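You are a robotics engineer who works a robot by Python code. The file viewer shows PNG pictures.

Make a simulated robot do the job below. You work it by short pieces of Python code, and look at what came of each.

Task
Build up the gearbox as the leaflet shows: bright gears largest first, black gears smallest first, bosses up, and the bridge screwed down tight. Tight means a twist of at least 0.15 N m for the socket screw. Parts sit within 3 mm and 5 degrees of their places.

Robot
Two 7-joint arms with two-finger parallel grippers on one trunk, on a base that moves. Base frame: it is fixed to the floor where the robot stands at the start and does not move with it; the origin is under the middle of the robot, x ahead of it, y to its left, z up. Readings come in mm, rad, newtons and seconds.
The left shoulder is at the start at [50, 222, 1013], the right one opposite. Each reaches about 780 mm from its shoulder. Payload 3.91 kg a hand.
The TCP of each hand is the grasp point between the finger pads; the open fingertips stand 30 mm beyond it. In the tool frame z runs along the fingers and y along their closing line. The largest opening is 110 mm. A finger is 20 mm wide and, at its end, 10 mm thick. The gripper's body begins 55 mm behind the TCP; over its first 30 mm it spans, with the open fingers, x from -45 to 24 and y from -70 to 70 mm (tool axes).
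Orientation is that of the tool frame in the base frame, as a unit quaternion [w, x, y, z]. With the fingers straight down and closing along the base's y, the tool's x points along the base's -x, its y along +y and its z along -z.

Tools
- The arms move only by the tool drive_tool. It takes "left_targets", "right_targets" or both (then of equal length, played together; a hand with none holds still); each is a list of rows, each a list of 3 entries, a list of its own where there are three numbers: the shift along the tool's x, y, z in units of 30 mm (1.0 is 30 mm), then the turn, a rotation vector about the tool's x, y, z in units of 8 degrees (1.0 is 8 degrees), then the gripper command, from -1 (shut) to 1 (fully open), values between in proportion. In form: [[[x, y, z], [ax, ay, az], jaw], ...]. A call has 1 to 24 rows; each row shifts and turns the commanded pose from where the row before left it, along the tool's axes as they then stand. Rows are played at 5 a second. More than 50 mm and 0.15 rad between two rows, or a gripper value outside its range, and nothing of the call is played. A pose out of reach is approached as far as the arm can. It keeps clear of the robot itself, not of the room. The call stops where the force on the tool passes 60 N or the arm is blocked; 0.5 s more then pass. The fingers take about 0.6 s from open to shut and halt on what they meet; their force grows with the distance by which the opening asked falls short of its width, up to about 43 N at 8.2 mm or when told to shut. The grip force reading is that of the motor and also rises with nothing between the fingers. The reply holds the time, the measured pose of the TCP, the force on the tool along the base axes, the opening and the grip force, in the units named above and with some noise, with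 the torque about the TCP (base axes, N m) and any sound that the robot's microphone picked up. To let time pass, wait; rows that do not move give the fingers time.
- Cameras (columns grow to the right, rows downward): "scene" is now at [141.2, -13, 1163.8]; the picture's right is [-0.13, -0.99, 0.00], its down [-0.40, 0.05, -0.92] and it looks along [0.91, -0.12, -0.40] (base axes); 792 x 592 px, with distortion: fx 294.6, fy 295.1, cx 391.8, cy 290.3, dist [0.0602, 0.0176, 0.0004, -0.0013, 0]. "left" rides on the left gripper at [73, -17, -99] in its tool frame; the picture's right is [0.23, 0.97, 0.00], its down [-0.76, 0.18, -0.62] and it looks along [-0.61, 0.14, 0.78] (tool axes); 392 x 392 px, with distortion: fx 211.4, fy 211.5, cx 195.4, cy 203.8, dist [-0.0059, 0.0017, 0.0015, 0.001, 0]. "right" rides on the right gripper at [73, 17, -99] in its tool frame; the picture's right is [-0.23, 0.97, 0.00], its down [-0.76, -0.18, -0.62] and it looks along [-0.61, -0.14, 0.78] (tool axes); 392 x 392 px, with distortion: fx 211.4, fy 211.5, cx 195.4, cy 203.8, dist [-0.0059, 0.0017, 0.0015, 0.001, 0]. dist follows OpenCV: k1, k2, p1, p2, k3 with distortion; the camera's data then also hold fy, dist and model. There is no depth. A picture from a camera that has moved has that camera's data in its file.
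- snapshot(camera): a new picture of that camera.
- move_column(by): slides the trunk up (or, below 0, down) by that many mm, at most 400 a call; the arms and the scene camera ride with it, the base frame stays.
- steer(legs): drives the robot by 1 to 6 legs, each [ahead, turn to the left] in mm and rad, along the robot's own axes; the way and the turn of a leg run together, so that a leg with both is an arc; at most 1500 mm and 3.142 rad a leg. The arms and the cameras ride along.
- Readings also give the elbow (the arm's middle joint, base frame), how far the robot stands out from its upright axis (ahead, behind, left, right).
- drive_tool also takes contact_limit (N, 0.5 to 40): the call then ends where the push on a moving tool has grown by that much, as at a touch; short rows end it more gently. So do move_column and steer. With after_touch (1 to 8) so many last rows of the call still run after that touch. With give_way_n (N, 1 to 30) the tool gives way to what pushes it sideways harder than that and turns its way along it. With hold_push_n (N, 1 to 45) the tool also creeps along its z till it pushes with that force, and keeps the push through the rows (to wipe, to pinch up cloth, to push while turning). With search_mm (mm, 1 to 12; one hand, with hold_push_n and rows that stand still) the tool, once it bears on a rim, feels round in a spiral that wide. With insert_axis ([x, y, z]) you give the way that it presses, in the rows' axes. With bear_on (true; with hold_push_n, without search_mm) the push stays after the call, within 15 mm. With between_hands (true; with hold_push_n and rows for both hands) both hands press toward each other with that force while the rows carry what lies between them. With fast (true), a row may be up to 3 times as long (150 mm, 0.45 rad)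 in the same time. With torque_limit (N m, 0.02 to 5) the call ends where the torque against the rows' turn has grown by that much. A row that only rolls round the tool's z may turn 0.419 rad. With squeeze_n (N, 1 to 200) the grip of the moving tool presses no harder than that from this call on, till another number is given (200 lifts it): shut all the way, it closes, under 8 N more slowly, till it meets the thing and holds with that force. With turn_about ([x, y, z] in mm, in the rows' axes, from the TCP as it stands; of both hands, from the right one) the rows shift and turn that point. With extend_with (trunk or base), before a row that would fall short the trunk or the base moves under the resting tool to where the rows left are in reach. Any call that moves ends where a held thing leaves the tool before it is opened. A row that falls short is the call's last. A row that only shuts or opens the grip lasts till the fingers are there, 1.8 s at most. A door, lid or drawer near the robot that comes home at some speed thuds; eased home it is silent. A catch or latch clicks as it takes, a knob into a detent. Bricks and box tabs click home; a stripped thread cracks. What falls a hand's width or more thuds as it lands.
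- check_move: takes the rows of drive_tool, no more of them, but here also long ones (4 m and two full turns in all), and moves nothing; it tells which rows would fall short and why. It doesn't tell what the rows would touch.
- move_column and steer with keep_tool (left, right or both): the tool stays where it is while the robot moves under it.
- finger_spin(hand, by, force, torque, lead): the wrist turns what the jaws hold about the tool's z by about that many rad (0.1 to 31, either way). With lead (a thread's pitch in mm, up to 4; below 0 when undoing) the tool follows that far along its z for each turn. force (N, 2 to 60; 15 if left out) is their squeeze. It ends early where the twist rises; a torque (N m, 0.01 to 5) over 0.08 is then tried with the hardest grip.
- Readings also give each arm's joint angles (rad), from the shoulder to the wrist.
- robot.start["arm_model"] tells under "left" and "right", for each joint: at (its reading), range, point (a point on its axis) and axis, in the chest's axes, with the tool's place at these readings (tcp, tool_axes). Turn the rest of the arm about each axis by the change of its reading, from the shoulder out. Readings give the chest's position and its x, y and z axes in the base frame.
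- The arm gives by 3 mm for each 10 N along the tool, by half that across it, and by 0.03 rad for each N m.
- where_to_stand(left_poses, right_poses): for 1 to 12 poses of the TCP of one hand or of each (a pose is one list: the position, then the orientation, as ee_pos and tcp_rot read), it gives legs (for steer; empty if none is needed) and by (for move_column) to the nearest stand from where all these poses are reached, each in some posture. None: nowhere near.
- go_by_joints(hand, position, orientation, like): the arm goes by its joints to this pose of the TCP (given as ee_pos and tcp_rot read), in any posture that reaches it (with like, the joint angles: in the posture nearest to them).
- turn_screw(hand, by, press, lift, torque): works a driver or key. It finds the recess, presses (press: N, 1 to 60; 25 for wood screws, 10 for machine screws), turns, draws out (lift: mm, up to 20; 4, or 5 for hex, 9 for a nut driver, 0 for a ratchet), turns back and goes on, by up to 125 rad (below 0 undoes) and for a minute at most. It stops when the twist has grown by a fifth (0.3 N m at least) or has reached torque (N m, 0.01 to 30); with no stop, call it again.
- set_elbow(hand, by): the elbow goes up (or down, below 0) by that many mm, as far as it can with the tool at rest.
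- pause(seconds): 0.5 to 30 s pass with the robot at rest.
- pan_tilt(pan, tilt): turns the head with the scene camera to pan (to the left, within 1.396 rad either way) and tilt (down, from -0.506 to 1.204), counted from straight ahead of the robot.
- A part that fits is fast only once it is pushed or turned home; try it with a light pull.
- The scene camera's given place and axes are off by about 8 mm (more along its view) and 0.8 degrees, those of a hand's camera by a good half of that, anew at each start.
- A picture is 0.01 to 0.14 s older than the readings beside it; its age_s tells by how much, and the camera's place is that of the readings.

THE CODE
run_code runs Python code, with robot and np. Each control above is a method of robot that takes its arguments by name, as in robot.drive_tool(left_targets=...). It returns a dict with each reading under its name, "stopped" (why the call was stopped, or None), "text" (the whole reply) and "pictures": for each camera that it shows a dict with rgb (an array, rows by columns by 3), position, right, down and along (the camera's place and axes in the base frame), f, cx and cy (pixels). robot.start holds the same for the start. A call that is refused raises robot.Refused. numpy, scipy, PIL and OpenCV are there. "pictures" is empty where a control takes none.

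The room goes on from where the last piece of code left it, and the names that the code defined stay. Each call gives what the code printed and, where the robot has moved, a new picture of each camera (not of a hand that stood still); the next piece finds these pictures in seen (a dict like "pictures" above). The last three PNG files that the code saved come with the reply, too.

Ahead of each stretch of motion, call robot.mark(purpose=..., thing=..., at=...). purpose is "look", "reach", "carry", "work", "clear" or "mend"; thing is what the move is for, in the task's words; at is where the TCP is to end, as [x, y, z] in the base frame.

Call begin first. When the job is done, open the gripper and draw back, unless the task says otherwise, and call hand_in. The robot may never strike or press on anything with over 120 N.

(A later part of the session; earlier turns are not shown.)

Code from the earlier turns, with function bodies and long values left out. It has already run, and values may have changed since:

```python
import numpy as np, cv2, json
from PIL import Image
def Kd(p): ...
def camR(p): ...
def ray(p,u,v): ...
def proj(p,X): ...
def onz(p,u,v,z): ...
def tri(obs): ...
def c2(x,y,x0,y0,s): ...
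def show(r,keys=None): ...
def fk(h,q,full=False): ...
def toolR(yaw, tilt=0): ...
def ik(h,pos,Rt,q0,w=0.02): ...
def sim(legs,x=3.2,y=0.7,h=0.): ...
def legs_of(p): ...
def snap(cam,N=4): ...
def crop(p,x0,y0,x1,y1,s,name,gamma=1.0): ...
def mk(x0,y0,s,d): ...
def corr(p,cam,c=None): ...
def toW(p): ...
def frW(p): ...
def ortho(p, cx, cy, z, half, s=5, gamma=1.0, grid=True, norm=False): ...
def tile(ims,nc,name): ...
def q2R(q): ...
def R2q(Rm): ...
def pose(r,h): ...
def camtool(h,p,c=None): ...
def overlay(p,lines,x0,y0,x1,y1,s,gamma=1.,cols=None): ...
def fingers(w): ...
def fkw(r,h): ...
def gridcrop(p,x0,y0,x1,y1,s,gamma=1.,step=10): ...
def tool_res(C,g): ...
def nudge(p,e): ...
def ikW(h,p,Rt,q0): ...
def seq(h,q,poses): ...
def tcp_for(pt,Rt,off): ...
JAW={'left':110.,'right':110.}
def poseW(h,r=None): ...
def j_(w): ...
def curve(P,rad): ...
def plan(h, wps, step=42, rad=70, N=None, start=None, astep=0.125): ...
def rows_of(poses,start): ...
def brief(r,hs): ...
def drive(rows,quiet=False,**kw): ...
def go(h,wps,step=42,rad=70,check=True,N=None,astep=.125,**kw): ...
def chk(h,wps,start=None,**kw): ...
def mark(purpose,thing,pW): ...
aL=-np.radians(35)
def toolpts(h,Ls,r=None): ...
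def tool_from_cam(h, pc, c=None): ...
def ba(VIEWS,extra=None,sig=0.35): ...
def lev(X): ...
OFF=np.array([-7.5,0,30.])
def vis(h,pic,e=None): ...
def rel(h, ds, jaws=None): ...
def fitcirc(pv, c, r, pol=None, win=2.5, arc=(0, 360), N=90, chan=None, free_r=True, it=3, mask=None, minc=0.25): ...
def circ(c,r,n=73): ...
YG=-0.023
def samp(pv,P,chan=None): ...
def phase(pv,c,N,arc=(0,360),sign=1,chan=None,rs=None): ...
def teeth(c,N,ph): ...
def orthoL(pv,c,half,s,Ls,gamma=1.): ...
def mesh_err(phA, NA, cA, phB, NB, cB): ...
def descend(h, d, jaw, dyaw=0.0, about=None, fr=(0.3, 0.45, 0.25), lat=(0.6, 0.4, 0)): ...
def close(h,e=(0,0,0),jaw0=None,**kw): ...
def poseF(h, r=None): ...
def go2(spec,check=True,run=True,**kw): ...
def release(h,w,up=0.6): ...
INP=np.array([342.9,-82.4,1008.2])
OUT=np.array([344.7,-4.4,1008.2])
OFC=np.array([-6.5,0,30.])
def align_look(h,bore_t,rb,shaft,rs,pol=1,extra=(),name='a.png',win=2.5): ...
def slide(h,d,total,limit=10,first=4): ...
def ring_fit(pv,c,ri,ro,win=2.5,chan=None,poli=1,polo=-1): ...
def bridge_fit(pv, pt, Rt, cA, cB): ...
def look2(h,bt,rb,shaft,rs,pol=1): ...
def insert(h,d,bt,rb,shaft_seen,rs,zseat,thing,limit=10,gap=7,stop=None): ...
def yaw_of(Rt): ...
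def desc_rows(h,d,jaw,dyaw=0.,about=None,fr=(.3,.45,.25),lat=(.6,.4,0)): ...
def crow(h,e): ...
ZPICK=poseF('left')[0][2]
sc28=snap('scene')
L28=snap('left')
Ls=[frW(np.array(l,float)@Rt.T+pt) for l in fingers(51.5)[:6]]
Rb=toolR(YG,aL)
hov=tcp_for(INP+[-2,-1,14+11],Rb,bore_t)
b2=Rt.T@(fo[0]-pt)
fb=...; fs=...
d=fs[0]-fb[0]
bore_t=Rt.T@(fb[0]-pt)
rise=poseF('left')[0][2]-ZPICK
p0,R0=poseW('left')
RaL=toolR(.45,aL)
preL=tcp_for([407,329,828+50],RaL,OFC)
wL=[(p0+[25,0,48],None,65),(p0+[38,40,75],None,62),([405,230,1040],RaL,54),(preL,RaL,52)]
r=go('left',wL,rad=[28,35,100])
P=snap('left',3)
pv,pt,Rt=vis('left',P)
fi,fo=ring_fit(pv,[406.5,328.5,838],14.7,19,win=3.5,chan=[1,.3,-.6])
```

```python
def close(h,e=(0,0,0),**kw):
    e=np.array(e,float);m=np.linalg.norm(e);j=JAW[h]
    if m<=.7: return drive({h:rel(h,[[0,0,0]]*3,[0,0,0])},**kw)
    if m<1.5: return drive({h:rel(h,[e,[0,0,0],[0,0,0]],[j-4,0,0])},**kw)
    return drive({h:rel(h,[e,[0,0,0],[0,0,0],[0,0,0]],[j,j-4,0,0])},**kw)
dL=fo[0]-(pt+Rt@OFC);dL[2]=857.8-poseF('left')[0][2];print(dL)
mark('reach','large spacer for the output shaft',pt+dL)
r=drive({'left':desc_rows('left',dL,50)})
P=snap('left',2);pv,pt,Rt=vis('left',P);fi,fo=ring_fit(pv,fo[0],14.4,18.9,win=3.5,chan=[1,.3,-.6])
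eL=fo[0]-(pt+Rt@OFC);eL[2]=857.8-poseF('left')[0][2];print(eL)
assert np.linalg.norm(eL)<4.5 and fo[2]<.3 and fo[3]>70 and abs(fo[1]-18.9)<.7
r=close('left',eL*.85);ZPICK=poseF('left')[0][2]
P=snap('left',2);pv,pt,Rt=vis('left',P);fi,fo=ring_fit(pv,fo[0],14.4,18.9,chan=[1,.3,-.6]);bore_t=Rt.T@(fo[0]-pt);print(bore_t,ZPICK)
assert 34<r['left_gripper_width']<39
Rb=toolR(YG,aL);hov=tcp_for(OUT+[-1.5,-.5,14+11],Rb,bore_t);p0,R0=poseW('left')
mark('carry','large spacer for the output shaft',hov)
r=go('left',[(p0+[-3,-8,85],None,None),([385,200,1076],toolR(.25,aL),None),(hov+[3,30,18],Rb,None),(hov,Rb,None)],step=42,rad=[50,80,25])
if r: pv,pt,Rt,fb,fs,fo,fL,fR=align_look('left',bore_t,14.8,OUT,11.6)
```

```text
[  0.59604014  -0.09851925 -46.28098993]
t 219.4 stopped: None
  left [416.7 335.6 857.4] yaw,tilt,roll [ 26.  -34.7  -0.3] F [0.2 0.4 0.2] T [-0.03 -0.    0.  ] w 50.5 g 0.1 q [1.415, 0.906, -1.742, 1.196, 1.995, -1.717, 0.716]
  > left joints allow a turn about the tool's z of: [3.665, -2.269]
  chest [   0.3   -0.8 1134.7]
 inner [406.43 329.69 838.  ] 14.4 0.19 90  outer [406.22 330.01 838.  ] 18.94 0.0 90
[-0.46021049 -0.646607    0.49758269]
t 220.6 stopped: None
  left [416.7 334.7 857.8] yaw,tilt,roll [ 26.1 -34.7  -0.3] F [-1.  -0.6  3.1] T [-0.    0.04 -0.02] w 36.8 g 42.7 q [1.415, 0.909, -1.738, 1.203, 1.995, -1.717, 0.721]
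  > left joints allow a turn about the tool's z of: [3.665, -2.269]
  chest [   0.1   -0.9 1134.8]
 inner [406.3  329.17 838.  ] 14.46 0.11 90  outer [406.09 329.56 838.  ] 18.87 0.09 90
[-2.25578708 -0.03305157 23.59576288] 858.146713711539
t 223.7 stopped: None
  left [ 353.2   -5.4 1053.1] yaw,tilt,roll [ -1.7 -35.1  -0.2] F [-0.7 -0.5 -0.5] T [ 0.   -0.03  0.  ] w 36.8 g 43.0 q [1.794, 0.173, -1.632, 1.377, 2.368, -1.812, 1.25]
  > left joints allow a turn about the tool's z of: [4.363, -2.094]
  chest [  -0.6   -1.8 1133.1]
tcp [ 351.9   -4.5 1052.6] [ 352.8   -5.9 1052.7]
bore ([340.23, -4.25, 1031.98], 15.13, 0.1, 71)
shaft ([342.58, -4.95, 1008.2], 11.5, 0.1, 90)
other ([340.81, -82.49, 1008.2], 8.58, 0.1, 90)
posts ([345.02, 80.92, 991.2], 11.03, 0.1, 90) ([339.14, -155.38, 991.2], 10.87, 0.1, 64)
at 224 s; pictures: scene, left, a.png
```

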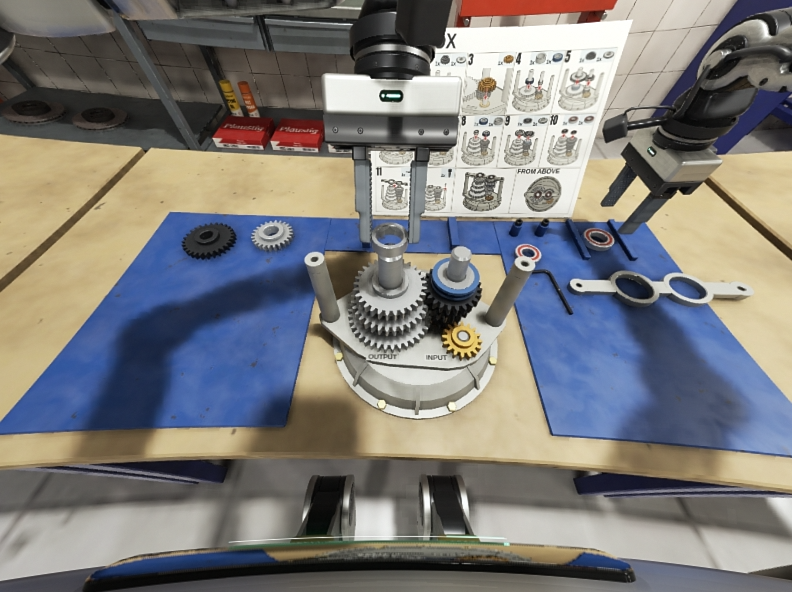

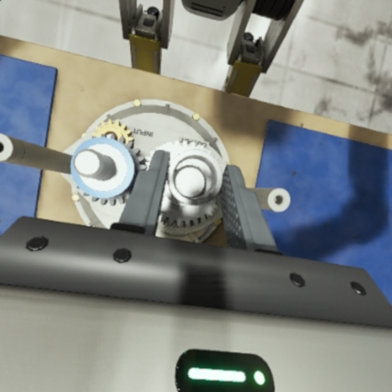

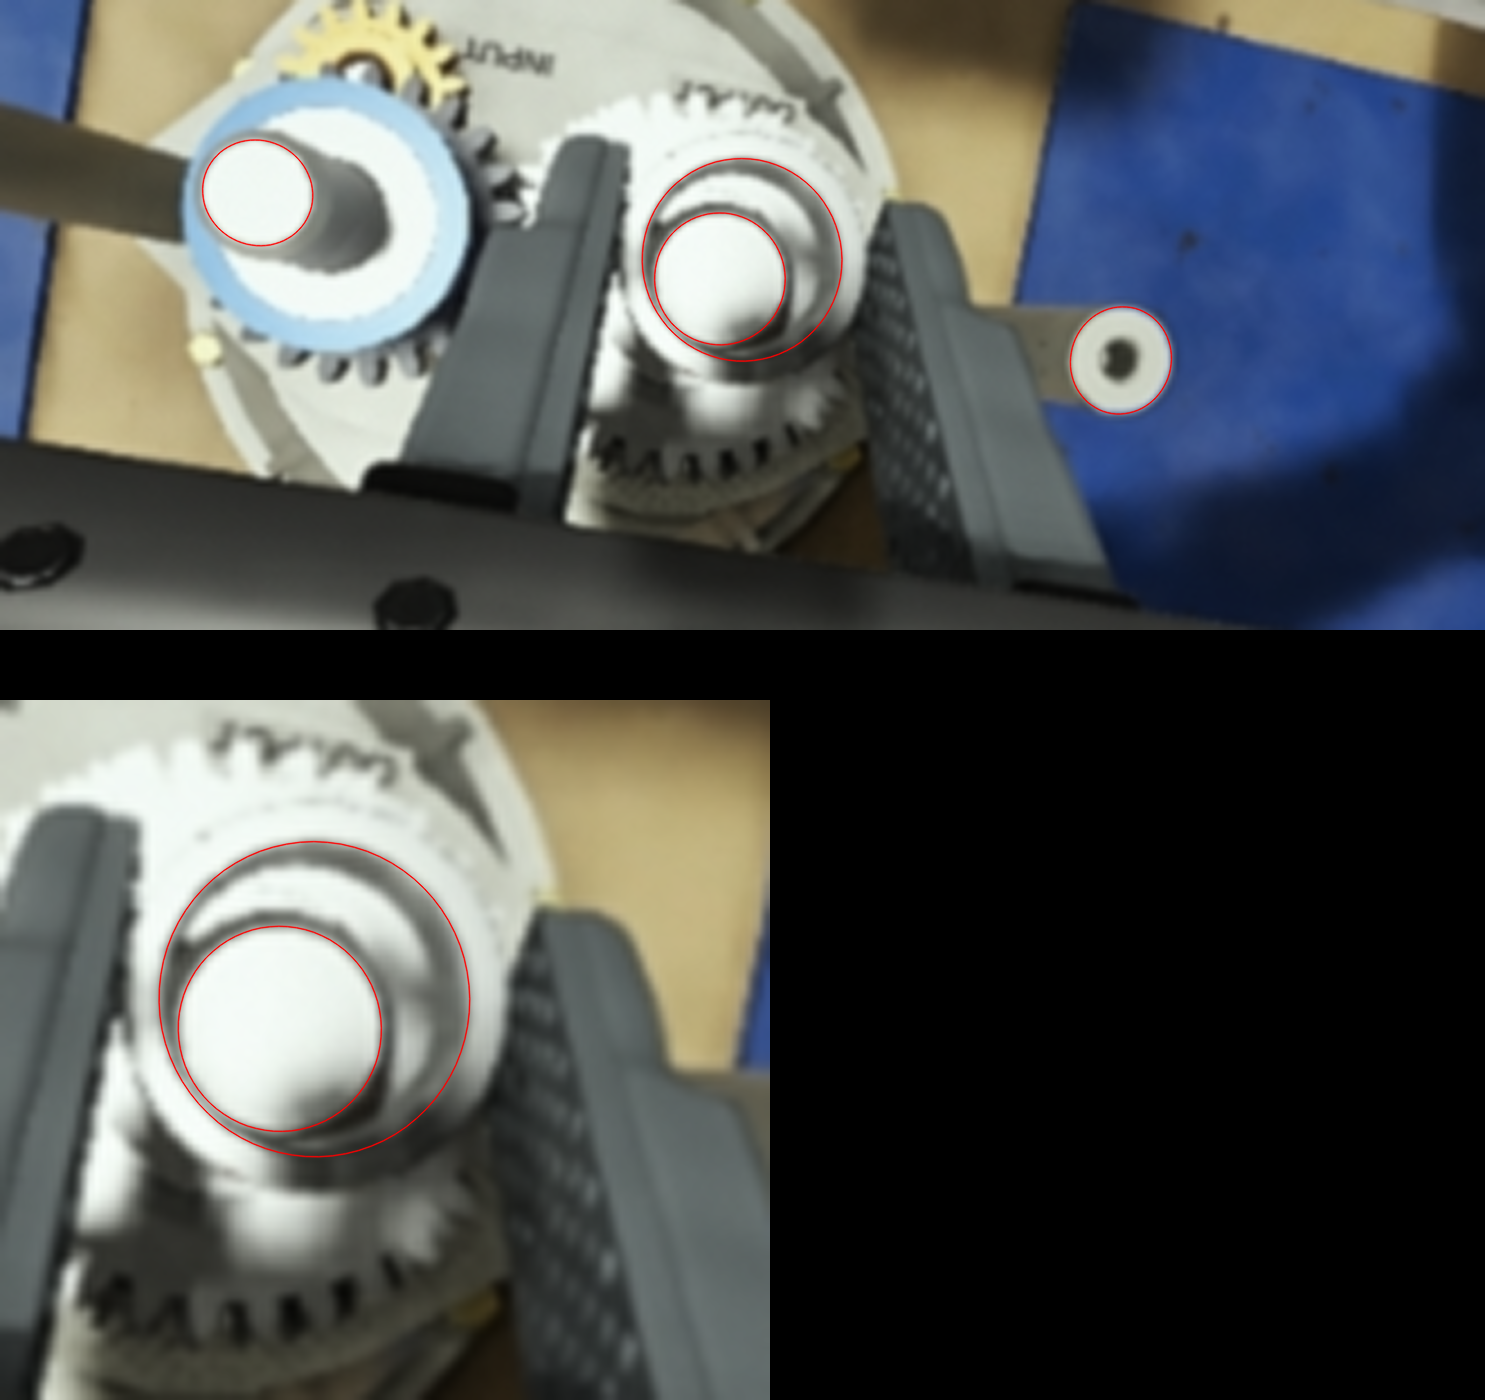

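```python
d=fs[0]-fb[0];bore_t=Rt.T@(fb[0]-pt)
r=insert('left',d,bore_t,15.1,fs[0],11.6,ZPICK+130,'large spacer for the output shaft',limit=9,gap=6)
rise=poseF('left')[0][2]-ZPICK;print('rise over pick',rise)
assert rise<133.5
mark('clear','large spacer',poseW('left')[0]+[28,0,50])
r=release('left',49)
p0,R0=poseW('left');RaL=toolR(1.45,aL);preL=tcp_for([534.5,336.5,838+50],RaL,OFF)
wL=[(p0+[25,0,48],None,50),(p0+[45,45,75],toolR(.15,aL),52),([490,250,1020],toolR(1.15,aL),54),(preL,RaL,54)]
mark('reach','largest black gear',preL)
r=go('left',wL,rad=[28,35,100],astep=.135)
P=snap('left',3);pv,pt,Rt=vis('left',P)
fi,fo=ring_fit(pv,[534.5,336,843],12.2,19.5,win=3.5,polo=None)
Image.fromarray(overlay(pv,[circ(fi[0],fi[1]),circ(fo[0],fo[1])],90,100,300,250,5,1.)).save('a.png')
```

```text
bore [ 342.84   -4.57 1027.59] 15.02 0.09 shaft [ 342.65   -5.41 1008.2 ] 11.62 0.01
left over [-0.18 -0.84  0.  ] True
t 227.8 stopped: stopped in row 14 (left hand): the force on the tool changed by as much as was asked; the commanded pose now lies on the row's line, as far along as the tool got
  left [355.7  -6.  990. ] yaw,tilt,roll [ -2.  -35.3  -0.4] F [-2.9  0.6  0.8] T [ 0.03  0.06 -0.04] w 36.8 g 42.6 q [1.681, 0.169, -1.698, 1.389, 2.269, -1.721, 1.194]
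  > left joints allow a turn about the tool's z of: [4.363, -2.094]
  > stopped in row 14 (left hand): the force on the tool changed by as much as was asked; the commanded pose now lies on the row's line, as far along as the tool got
  chest [   0.3   -0.1 1138.2]
z [355.9  -5.8 990.5]
rise over pick 132.38090132538355
t 228.6 stopped: None
  left [357.1  -5.4 990.3] yaw,tilt,roll [ -2.  -35.3  -0.4] F [-0.3 -0.7  0.5] T [ 0.    0.05 -0.01] w 48.8 g 0.1 q [1.682, 0.169, -1.696, 1.386, 2.269, -1.723, 1.192]
  > left joints allow a turn about the tool's z of: [4.363, -2.094]
  chest [   0.6   -0.1 1138.2]
t 232.1 stopped: None
  left [532.  346.9 919.8] yaw,tilt,roll [ 82.9 -35.   -0.3] F [ 0.4 -1.2  0. ] T [ 0.01 -0.02 -0.04] w 53.8 g 0.1 q [1.501, 0.85, -1.705, 0.846, 2.267, -1.501, 1.367]
  > left joints allow a turn about the tool's z of: [4.363, -1.745]
  chest [  -0.9   -1.  1140.8]
 inner [537.05 336.88 843.  ] 12.13 0.1 90  outer [536.92 336.83 843.  ] 19.19 0.1 81
at 232 s; pictures: scene, left, a.png
```

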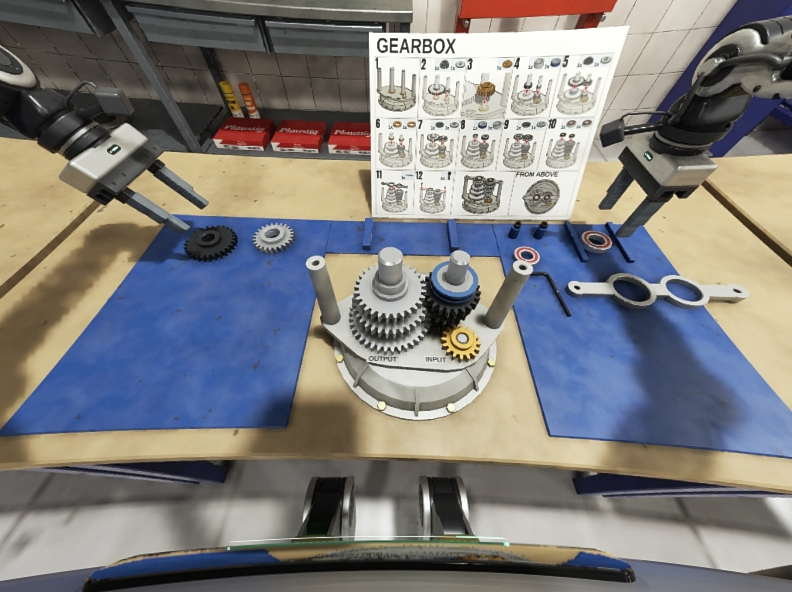

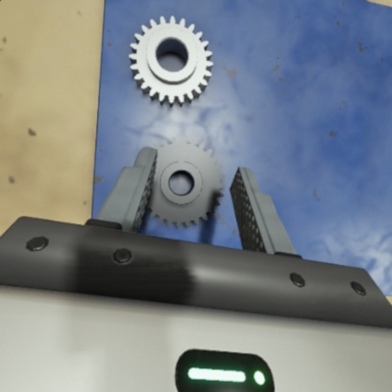

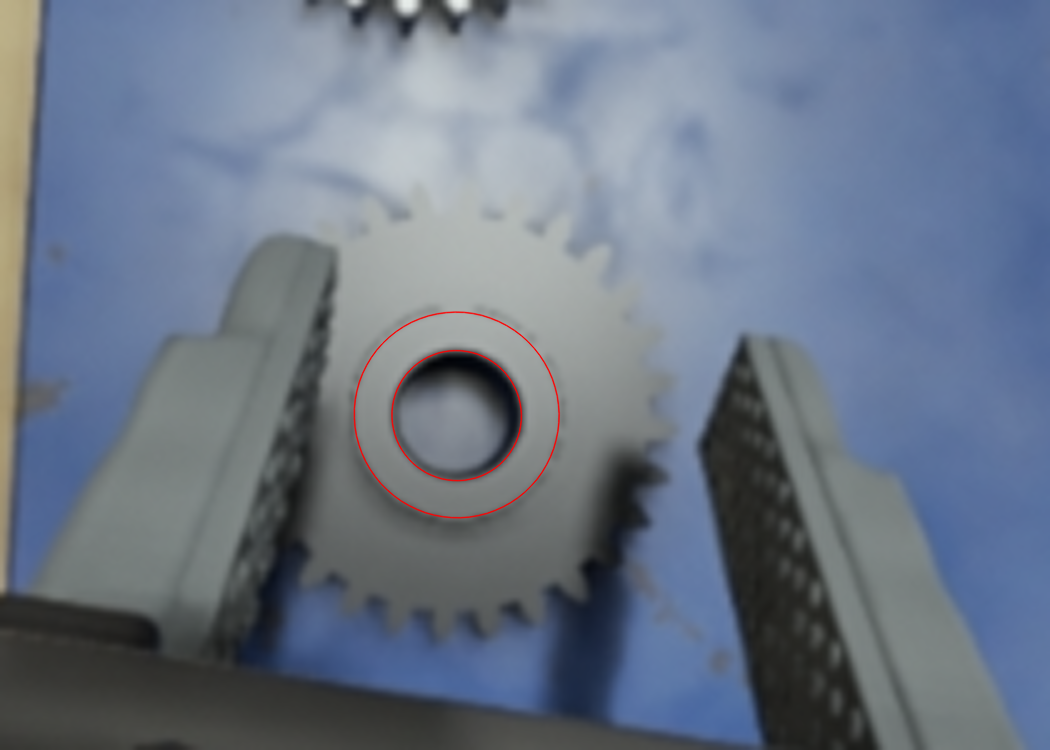

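```python
import inspect
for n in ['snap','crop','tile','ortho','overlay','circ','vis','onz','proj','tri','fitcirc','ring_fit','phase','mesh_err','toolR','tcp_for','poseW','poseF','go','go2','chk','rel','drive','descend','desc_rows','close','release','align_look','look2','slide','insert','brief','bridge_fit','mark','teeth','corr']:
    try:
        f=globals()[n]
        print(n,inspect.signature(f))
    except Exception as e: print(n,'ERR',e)
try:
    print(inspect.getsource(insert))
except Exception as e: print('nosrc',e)
print(poseW('left'),poseW('right'),JAW)
print(OFF,OFC,OUT,INP,YG,aL)
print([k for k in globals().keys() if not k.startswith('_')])
```

```text
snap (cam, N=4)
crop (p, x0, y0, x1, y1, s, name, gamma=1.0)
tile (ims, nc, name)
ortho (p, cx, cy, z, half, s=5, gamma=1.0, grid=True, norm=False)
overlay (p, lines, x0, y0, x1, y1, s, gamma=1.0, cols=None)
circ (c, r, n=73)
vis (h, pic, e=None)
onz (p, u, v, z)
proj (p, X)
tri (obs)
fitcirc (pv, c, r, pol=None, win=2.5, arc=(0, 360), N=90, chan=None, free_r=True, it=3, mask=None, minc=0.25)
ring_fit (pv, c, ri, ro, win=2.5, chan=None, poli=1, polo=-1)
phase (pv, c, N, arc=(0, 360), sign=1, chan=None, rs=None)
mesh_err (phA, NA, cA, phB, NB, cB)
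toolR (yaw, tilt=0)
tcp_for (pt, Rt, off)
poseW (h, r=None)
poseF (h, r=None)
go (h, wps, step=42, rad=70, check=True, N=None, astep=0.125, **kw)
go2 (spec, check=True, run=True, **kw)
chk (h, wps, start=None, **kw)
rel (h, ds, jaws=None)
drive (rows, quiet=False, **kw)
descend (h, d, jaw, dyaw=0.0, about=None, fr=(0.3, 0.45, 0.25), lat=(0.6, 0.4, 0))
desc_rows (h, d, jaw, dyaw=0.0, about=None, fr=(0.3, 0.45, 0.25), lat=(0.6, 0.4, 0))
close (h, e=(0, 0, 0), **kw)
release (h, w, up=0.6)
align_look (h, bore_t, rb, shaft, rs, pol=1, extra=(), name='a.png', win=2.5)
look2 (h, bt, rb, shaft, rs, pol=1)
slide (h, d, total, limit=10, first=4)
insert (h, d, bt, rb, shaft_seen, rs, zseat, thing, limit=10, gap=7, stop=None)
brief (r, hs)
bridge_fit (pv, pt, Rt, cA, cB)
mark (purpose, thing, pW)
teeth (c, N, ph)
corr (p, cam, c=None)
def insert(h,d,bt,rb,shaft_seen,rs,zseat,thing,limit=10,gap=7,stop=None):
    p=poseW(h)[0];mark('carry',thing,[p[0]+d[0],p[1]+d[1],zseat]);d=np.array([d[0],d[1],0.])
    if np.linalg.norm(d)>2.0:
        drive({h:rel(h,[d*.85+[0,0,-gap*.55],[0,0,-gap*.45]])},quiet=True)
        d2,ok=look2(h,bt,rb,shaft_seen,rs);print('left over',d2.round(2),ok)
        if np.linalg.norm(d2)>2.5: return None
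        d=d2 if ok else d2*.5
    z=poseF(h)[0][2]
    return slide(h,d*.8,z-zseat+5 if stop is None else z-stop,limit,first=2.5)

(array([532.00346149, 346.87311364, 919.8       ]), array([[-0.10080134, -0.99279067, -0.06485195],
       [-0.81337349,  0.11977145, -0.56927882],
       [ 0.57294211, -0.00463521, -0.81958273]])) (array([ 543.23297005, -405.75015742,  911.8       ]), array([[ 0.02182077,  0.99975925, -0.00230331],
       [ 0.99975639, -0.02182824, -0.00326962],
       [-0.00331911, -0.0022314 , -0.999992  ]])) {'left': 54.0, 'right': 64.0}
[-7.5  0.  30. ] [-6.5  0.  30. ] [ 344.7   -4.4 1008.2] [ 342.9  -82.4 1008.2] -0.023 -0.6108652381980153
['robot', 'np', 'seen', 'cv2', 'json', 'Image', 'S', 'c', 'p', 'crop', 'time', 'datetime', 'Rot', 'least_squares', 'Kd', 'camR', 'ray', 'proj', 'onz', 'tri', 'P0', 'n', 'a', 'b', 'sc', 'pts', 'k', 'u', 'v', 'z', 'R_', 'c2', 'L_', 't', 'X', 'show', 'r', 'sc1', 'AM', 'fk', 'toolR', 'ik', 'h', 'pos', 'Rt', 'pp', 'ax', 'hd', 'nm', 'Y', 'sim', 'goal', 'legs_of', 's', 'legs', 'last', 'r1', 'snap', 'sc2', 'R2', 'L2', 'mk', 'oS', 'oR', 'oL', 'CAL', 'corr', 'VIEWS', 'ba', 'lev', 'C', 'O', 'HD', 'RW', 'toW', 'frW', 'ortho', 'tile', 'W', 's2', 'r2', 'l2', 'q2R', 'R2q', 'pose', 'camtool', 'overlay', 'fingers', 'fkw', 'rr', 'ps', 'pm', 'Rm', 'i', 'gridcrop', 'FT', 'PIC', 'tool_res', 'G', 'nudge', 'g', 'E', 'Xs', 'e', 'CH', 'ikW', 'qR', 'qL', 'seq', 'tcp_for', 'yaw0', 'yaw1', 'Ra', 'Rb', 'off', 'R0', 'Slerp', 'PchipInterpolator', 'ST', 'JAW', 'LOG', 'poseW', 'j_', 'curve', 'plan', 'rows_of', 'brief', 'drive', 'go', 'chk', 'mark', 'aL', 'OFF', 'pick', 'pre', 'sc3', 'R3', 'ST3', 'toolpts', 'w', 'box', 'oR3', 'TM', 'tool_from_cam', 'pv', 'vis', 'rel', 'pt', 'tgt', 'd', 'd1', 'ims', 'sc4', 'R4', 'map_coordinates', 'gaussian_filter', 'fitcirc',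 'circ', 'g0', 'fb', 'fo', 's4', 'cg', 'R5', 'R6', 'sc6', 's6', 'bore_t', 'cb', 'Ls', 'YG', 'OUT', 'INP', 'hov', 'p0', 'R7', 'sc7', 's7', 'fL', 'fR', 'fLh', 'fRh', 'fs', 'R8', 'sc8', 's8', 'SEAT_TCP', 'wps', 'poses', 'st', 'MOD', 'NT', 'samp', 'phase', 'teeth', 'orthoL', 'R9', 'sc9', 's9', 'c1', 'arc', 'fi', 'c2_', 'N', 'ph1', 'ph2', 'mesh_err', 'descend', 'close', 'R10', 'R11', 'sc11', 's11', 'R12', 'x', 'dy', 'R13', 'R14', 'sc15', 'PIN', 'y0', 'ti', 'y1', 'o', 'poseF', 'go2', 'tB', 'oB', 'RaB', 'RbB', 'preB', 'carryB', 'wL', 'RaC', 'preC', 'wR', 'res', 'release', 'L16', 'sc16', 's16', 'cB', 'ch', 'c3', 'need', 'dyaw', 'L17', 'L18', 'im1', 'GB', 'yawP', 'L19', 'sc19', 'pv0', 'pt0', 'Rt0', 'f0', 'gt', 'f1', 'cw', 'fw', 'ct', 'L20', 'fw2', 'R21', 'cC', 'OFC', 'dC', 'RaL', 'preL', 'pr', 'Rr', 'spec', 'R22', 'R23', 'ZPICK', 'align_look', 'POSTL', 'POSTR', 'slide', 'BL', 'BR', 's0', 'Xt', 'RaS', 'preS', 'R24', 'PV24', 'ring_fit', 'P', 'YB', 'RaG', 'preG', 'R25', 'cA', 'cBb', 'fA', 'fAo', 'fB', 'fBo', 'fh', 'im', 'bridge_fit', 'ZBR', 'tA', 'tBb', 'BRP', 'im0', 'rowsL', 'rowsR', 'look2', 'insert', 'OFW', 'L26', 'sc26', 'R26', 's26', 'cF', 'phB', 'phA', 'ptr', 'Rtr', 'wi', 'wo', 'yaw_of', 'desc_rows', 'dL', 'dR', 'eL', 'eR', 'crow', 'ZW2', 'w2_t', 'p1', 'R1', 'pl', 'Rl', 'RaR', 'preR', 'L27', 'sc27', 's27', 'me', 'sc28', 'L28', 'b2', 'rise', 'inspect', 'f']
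at 232 s; pictures: none, as the robot has not moved
```

```python
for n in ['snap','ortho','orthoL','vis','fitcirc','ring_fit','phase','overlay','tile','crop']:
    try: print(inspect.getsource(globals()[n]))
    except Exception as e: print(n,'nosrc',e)
SC=snap('scene',4);PL=snap('left',3);PR=snap('right',3)
Image.fromarray(SC['rgb'].astype(np.uint8)).resize((1584,1184),Image.BICUBIC).save('s.png')
tile([Image.fromarray(P_['rgb'].astype(np.uint8)).resize((784,784),Image.BICUBIC) for P_ in (PL,PR)],2,'h.png')
```

```text
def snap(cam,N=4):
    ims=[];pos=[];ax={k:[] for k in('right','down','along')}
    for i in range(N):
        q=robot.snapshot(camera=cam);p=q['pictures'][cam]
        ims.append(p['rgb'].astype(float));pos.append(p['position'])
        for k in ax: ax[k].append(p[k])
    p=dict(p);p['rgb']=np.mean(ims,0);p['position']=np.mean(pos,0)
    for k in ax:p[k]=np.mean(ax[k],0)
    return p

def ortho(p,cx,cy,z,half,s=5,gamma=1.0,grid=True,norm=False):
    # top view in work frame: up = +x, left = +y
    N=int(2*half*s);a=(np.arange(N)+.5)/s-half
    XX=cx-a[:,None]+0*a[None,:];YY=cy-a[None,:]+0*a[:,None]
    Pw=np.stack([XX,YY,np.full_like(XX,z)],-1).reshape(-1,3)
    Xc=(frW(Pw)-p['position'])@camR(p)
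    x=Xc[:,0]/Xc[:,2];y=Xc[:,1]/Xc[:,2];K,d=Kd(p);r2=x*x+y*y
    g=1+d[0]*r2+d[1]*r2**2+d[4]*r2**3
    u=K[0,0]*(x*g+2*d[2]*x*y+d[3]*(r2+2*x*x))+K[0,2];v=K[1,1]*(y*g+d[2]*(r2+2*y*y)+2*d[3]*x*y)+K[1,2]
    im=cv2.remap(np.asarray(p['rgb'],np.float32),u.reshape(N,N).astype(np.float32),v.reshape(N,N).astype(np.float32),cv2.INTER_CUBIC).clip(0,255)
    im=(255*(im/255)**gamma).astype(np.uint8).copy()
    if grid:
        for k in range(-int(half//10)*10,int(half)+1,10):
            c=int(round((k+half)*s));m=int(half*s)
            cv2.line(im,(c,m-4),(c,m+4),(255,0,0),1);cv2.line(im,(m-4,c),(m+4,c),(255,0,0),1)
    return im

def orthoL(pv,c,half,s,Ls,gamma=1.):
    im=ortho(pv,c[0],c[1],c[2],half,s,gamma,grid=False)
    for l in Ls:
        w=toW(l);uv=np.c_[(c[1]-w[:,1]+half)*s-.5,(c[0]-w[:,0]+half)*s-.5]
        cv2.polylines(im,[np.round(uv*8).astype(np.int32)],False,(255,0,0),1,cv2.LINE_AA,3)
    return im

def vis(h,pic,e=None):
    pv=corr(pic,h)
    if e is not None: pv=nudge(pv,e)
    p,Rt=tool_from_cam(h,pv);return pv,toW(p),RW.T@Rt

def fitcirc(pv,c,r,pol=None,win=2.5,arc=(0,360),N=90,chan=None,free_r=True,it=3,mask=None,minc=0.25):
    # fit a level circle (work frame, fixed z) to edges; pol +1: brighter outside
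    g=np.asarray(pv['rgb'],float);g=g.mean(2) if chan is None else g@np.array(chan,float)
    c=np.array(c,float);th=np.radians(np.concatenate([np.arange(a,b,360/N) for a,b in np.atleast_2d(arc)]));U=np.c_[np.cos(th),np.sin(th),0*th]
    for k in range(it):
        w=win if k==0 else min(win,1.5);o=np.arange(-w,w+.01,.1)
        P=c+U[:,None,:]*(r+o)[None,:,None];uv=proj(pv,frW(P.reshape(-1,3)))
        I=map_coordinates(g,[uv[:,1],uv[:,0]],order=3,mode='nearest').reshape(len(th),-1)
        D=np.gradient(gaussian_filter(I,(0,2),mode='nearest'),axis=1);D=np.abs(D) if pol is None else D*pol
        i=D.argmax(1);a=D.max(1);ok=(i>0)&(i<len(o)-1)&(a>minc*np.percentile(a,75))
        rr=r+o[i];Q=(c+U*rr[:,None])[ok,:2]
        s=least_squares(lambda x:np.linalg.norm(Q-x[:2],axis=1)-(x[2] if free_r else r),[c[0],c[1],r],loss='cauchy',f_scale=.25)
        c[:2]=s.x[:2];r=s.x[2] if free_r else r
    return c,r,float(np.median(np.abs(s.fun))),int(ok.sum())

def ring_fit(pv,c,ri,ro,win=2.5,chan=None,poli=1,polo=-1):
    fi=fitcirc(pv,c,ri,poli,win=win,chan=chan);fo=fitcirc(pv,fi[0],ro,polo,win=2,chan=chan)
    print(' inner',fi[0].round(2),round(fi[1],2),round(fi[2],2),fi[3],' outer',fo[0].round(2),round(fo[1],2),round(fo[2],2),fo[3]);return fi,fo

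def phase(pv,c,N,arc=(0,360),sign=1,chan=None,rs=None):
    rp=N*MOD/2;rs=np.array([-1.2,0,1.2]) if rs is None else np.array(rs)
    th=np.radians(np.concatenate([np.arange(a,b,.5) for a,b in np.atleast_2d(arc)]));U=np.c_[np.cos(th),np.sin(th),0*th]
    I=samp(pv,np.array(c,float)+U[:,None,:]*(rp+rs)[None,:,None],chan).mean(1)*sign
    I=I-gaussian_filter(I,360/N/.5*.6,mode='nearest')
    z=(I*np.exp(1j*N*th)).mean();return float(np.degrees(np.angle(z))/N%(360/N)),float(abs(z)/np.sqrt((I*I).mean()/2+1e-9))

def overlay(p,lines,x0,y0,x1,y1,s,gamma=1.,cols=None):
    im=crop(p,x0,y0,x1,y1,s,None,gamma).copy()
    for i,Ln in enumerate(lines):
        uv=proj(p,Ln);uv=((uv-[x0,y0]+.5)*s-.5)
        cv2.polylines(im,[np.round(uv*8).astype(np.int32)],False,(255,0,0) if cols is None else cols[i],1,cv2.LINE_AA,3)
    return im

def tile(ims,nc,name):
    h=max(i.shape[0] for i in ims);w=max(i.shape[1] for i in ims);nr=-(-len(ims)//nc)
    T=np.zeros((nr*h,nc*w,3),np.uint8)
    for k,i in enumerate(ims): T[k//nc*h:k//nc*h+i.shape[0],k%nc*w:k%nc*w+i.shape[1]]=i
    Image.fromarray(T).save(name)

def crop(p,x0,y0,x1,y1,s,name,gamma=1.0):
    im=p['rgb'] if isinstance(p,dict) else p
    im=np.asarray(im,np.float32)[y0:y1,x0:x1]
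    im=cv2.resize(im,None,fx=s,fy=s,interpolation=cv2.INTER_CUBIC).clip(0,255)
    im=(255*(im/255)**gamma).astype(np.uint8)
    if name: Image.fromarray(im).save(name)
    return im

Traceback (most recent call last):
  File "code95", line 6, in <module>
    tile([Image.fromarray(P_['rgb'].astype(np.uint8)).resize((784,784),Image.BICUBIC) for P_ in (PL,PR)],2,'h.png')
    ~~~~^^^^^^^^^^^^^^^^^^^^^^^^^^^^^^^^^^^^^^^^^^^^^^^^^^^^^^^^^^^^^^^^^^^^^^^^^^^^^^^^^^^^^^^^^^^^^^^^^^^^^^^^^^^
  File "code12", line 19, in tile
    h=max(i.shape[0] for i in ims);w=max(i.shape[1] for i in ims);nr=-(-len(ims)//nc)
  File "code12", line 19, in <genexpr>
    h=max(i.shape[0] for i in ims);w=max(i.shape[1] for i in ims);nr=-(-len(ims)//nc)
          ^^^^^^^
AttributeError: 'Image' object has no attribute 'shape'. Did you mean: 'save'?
at 232 s; pictures: s.png
```

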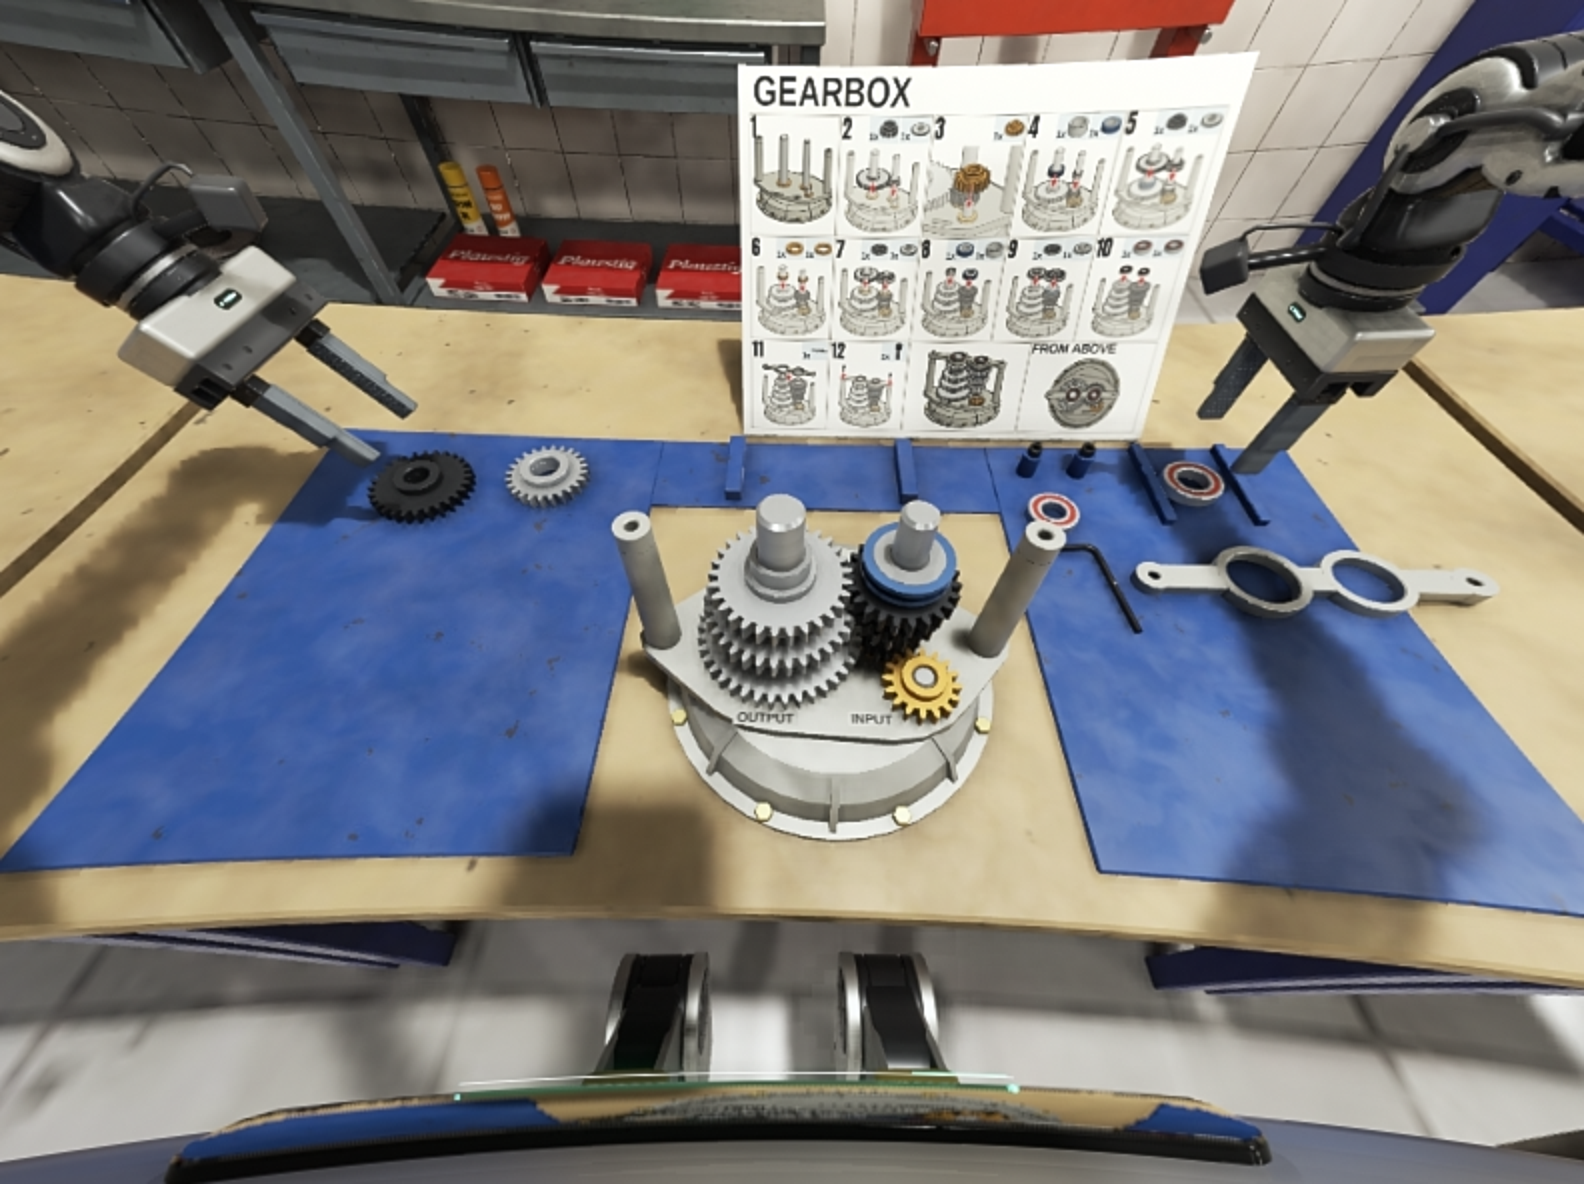

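```python
pv,pt,Rt=vis('left',PL)
fi,fo=ring_fit(pv,[537.05,336.88,843],12.2,19.5,polo=None)
dL=fi[0]-(pt+Rt@OFF); dL[2]=867.8-poseF('left')[0][2]
print(pt,dL)
tile([overlay(pv,[circ(fi[0],fi[1]),circ(fo[0],fo[1])],0,0,392,392,2.2,.8),crop(PR,0,0,392,392,2.2,None)],2,'h.png')
```

```text
inner [537.04 336.88 843.  ] 12.12 0.1 90  outer [536.91 336.83 843.  ] 19.2 0.1 82
[532.34606956 345.41697578 919.85587244] [  5.8847017    2.3847966  -52.41581253]
at 232 s; pictures: h.png
```

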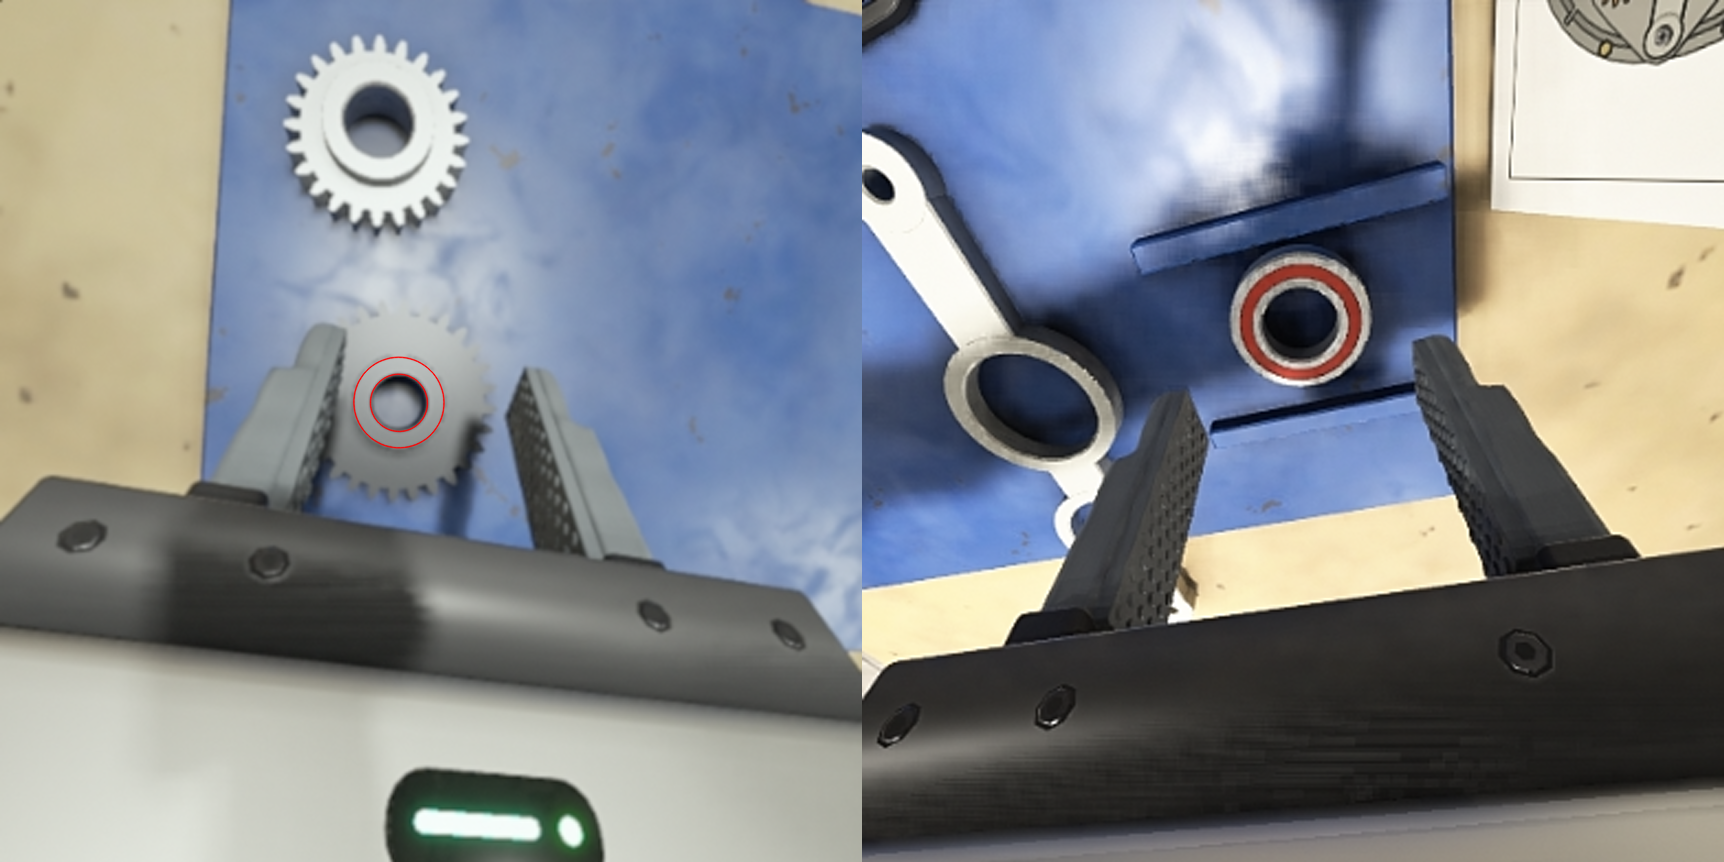

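```python
mark('reach','largest black gear',poseW('left')[0]+dL)
drive({'left':desc_rows('left',dL,52)})
P=snap('left',3);pv,pt,Rt=vis('left',P)
fi,fo=ring_fit(pv,fi[0],12.2,19.3,polo=None)
e=fi[0]-(pt+Rt@OFF);e[2]=867-poseF('left')[0][2];print('e',e.round(2),poseF('left')[0].round(1),pt.round(1))
tile([overlay(pv,[circ(fi[0],fi[1]),circ(fo[0],fo[1])],60,60,340,280,4,.8)],1,'h.png')
```

```text
t 233.2 stopped: None
  left [537.1 349.5 868.6] yaw,tilt,roll [ 83.  -34.9  -0.2] F [-0.5 -0.5  0.7] T [0.02 0.04 0.02] w 52.7 g 0.1 q [1.403, 0.777, -1.693, 0.703, 2.274, -1.48, 1.265]
  > left joints allow a turn about the tool's z of: [4.189, -1.745]
  chest [  -0.8    0.  1131.3]
 inner [536.83 336.24 843.  ] 12.04 0.1 90  outer [536.79 336.28 843.  ] 19.22 0.1 88
e [ 0.62 -1.62 -0.76] [536.6 350.4 867.8] [537.5 348.8 865.3]
at 233 s; pictures: scene, left, h.png
```

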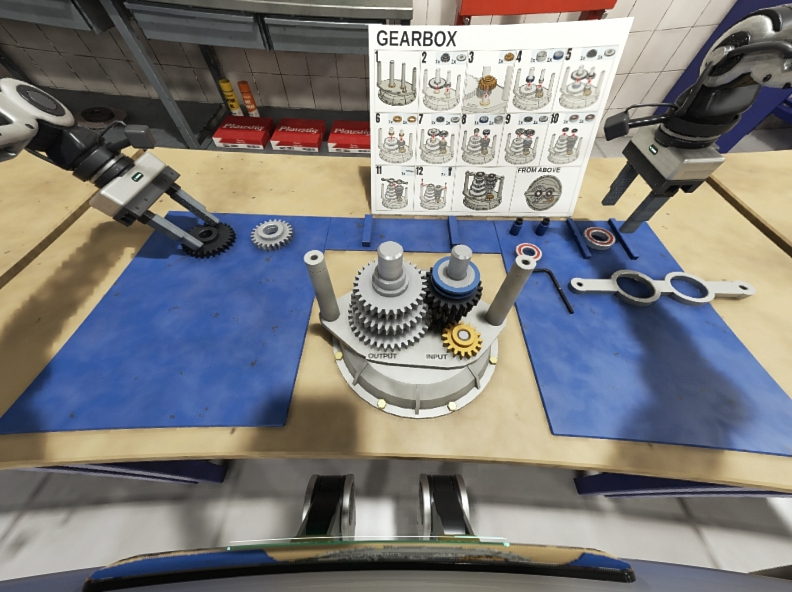

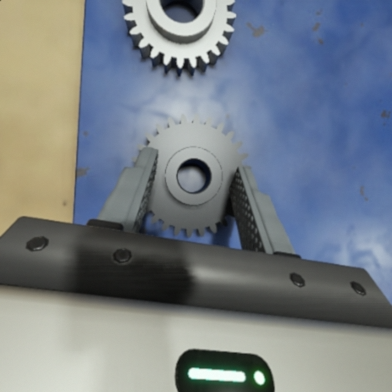

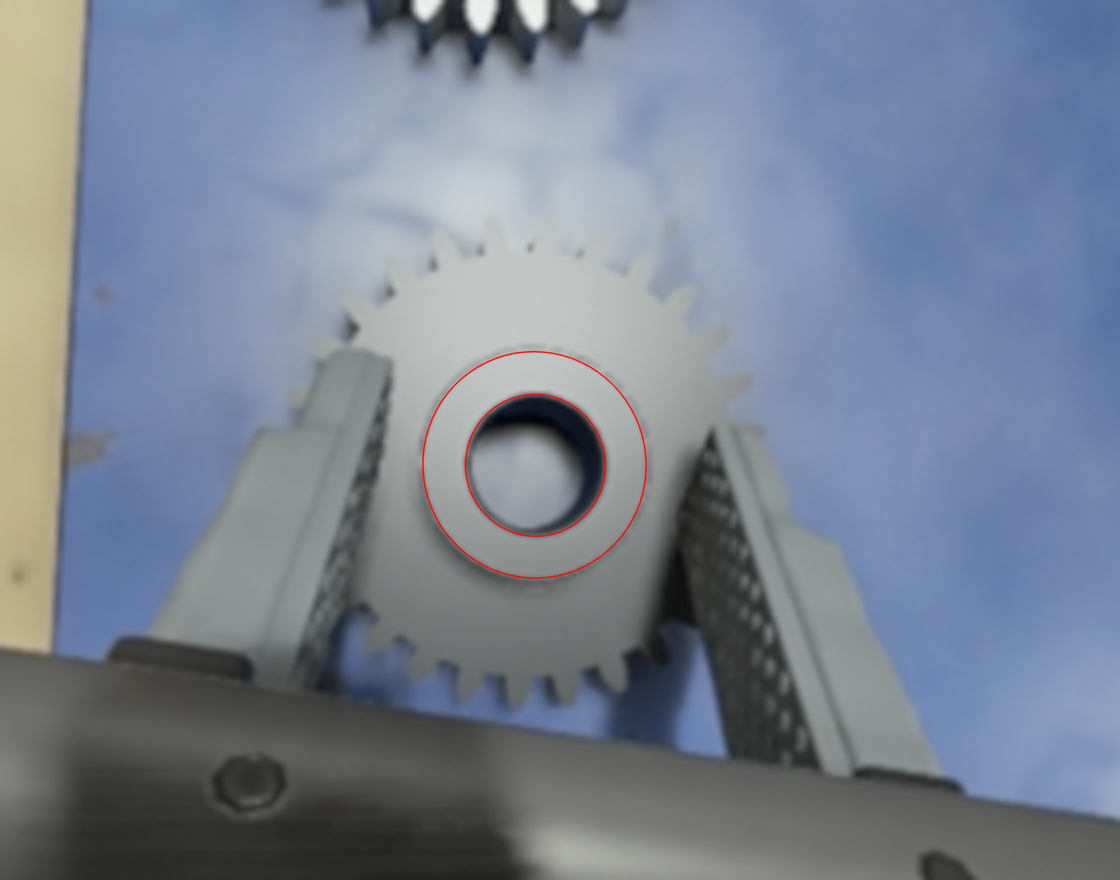

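```python
close('left',e*.85)
P=snap('left',3);pv,pt,Rt=vis('left',P)
fi,fo=ring_fit(pv,fi[0],12.1,19.2,polo=None)
bore_t=Rt.T@(fi[0]-pt);ZPICK=poseF('left')[0][2];print(bore_t.round(2),ZPICK,pt.round(1))
tile([overlay(pv,[circ(fi[0],fi[1]),circ(fo[0],fo[1])],60,60,340,280,4,.8)],1,'h.png')
```

```text
t 234.5 stopped: None
  left [538.8 348.5 867.8] yaw,tilt,roll [ 83.2 -35.   -0.2] F [-0.4  0.8  3.1] T [-0.01 -0.    0.04] w 39.1 g 42.8 q [1.401, 0.77, -1.689, 0.693, 2.276, -1.48, 1.269]
  > left joints allow a turn about the tool's z of: [4.189, -1.745]
  chest [  -0.9   -0.  1131.3]
 inner [537.52 337.17 843.  ] 12.28 0.1 90  outer [537.32 337.22 843.  ] 19.77 0.19 86
[-4.37  0.14 27.8 ] 867.5474991789578 [539.  349.4 868.3]
at 235 s; pictures: scene, left, h.png
```

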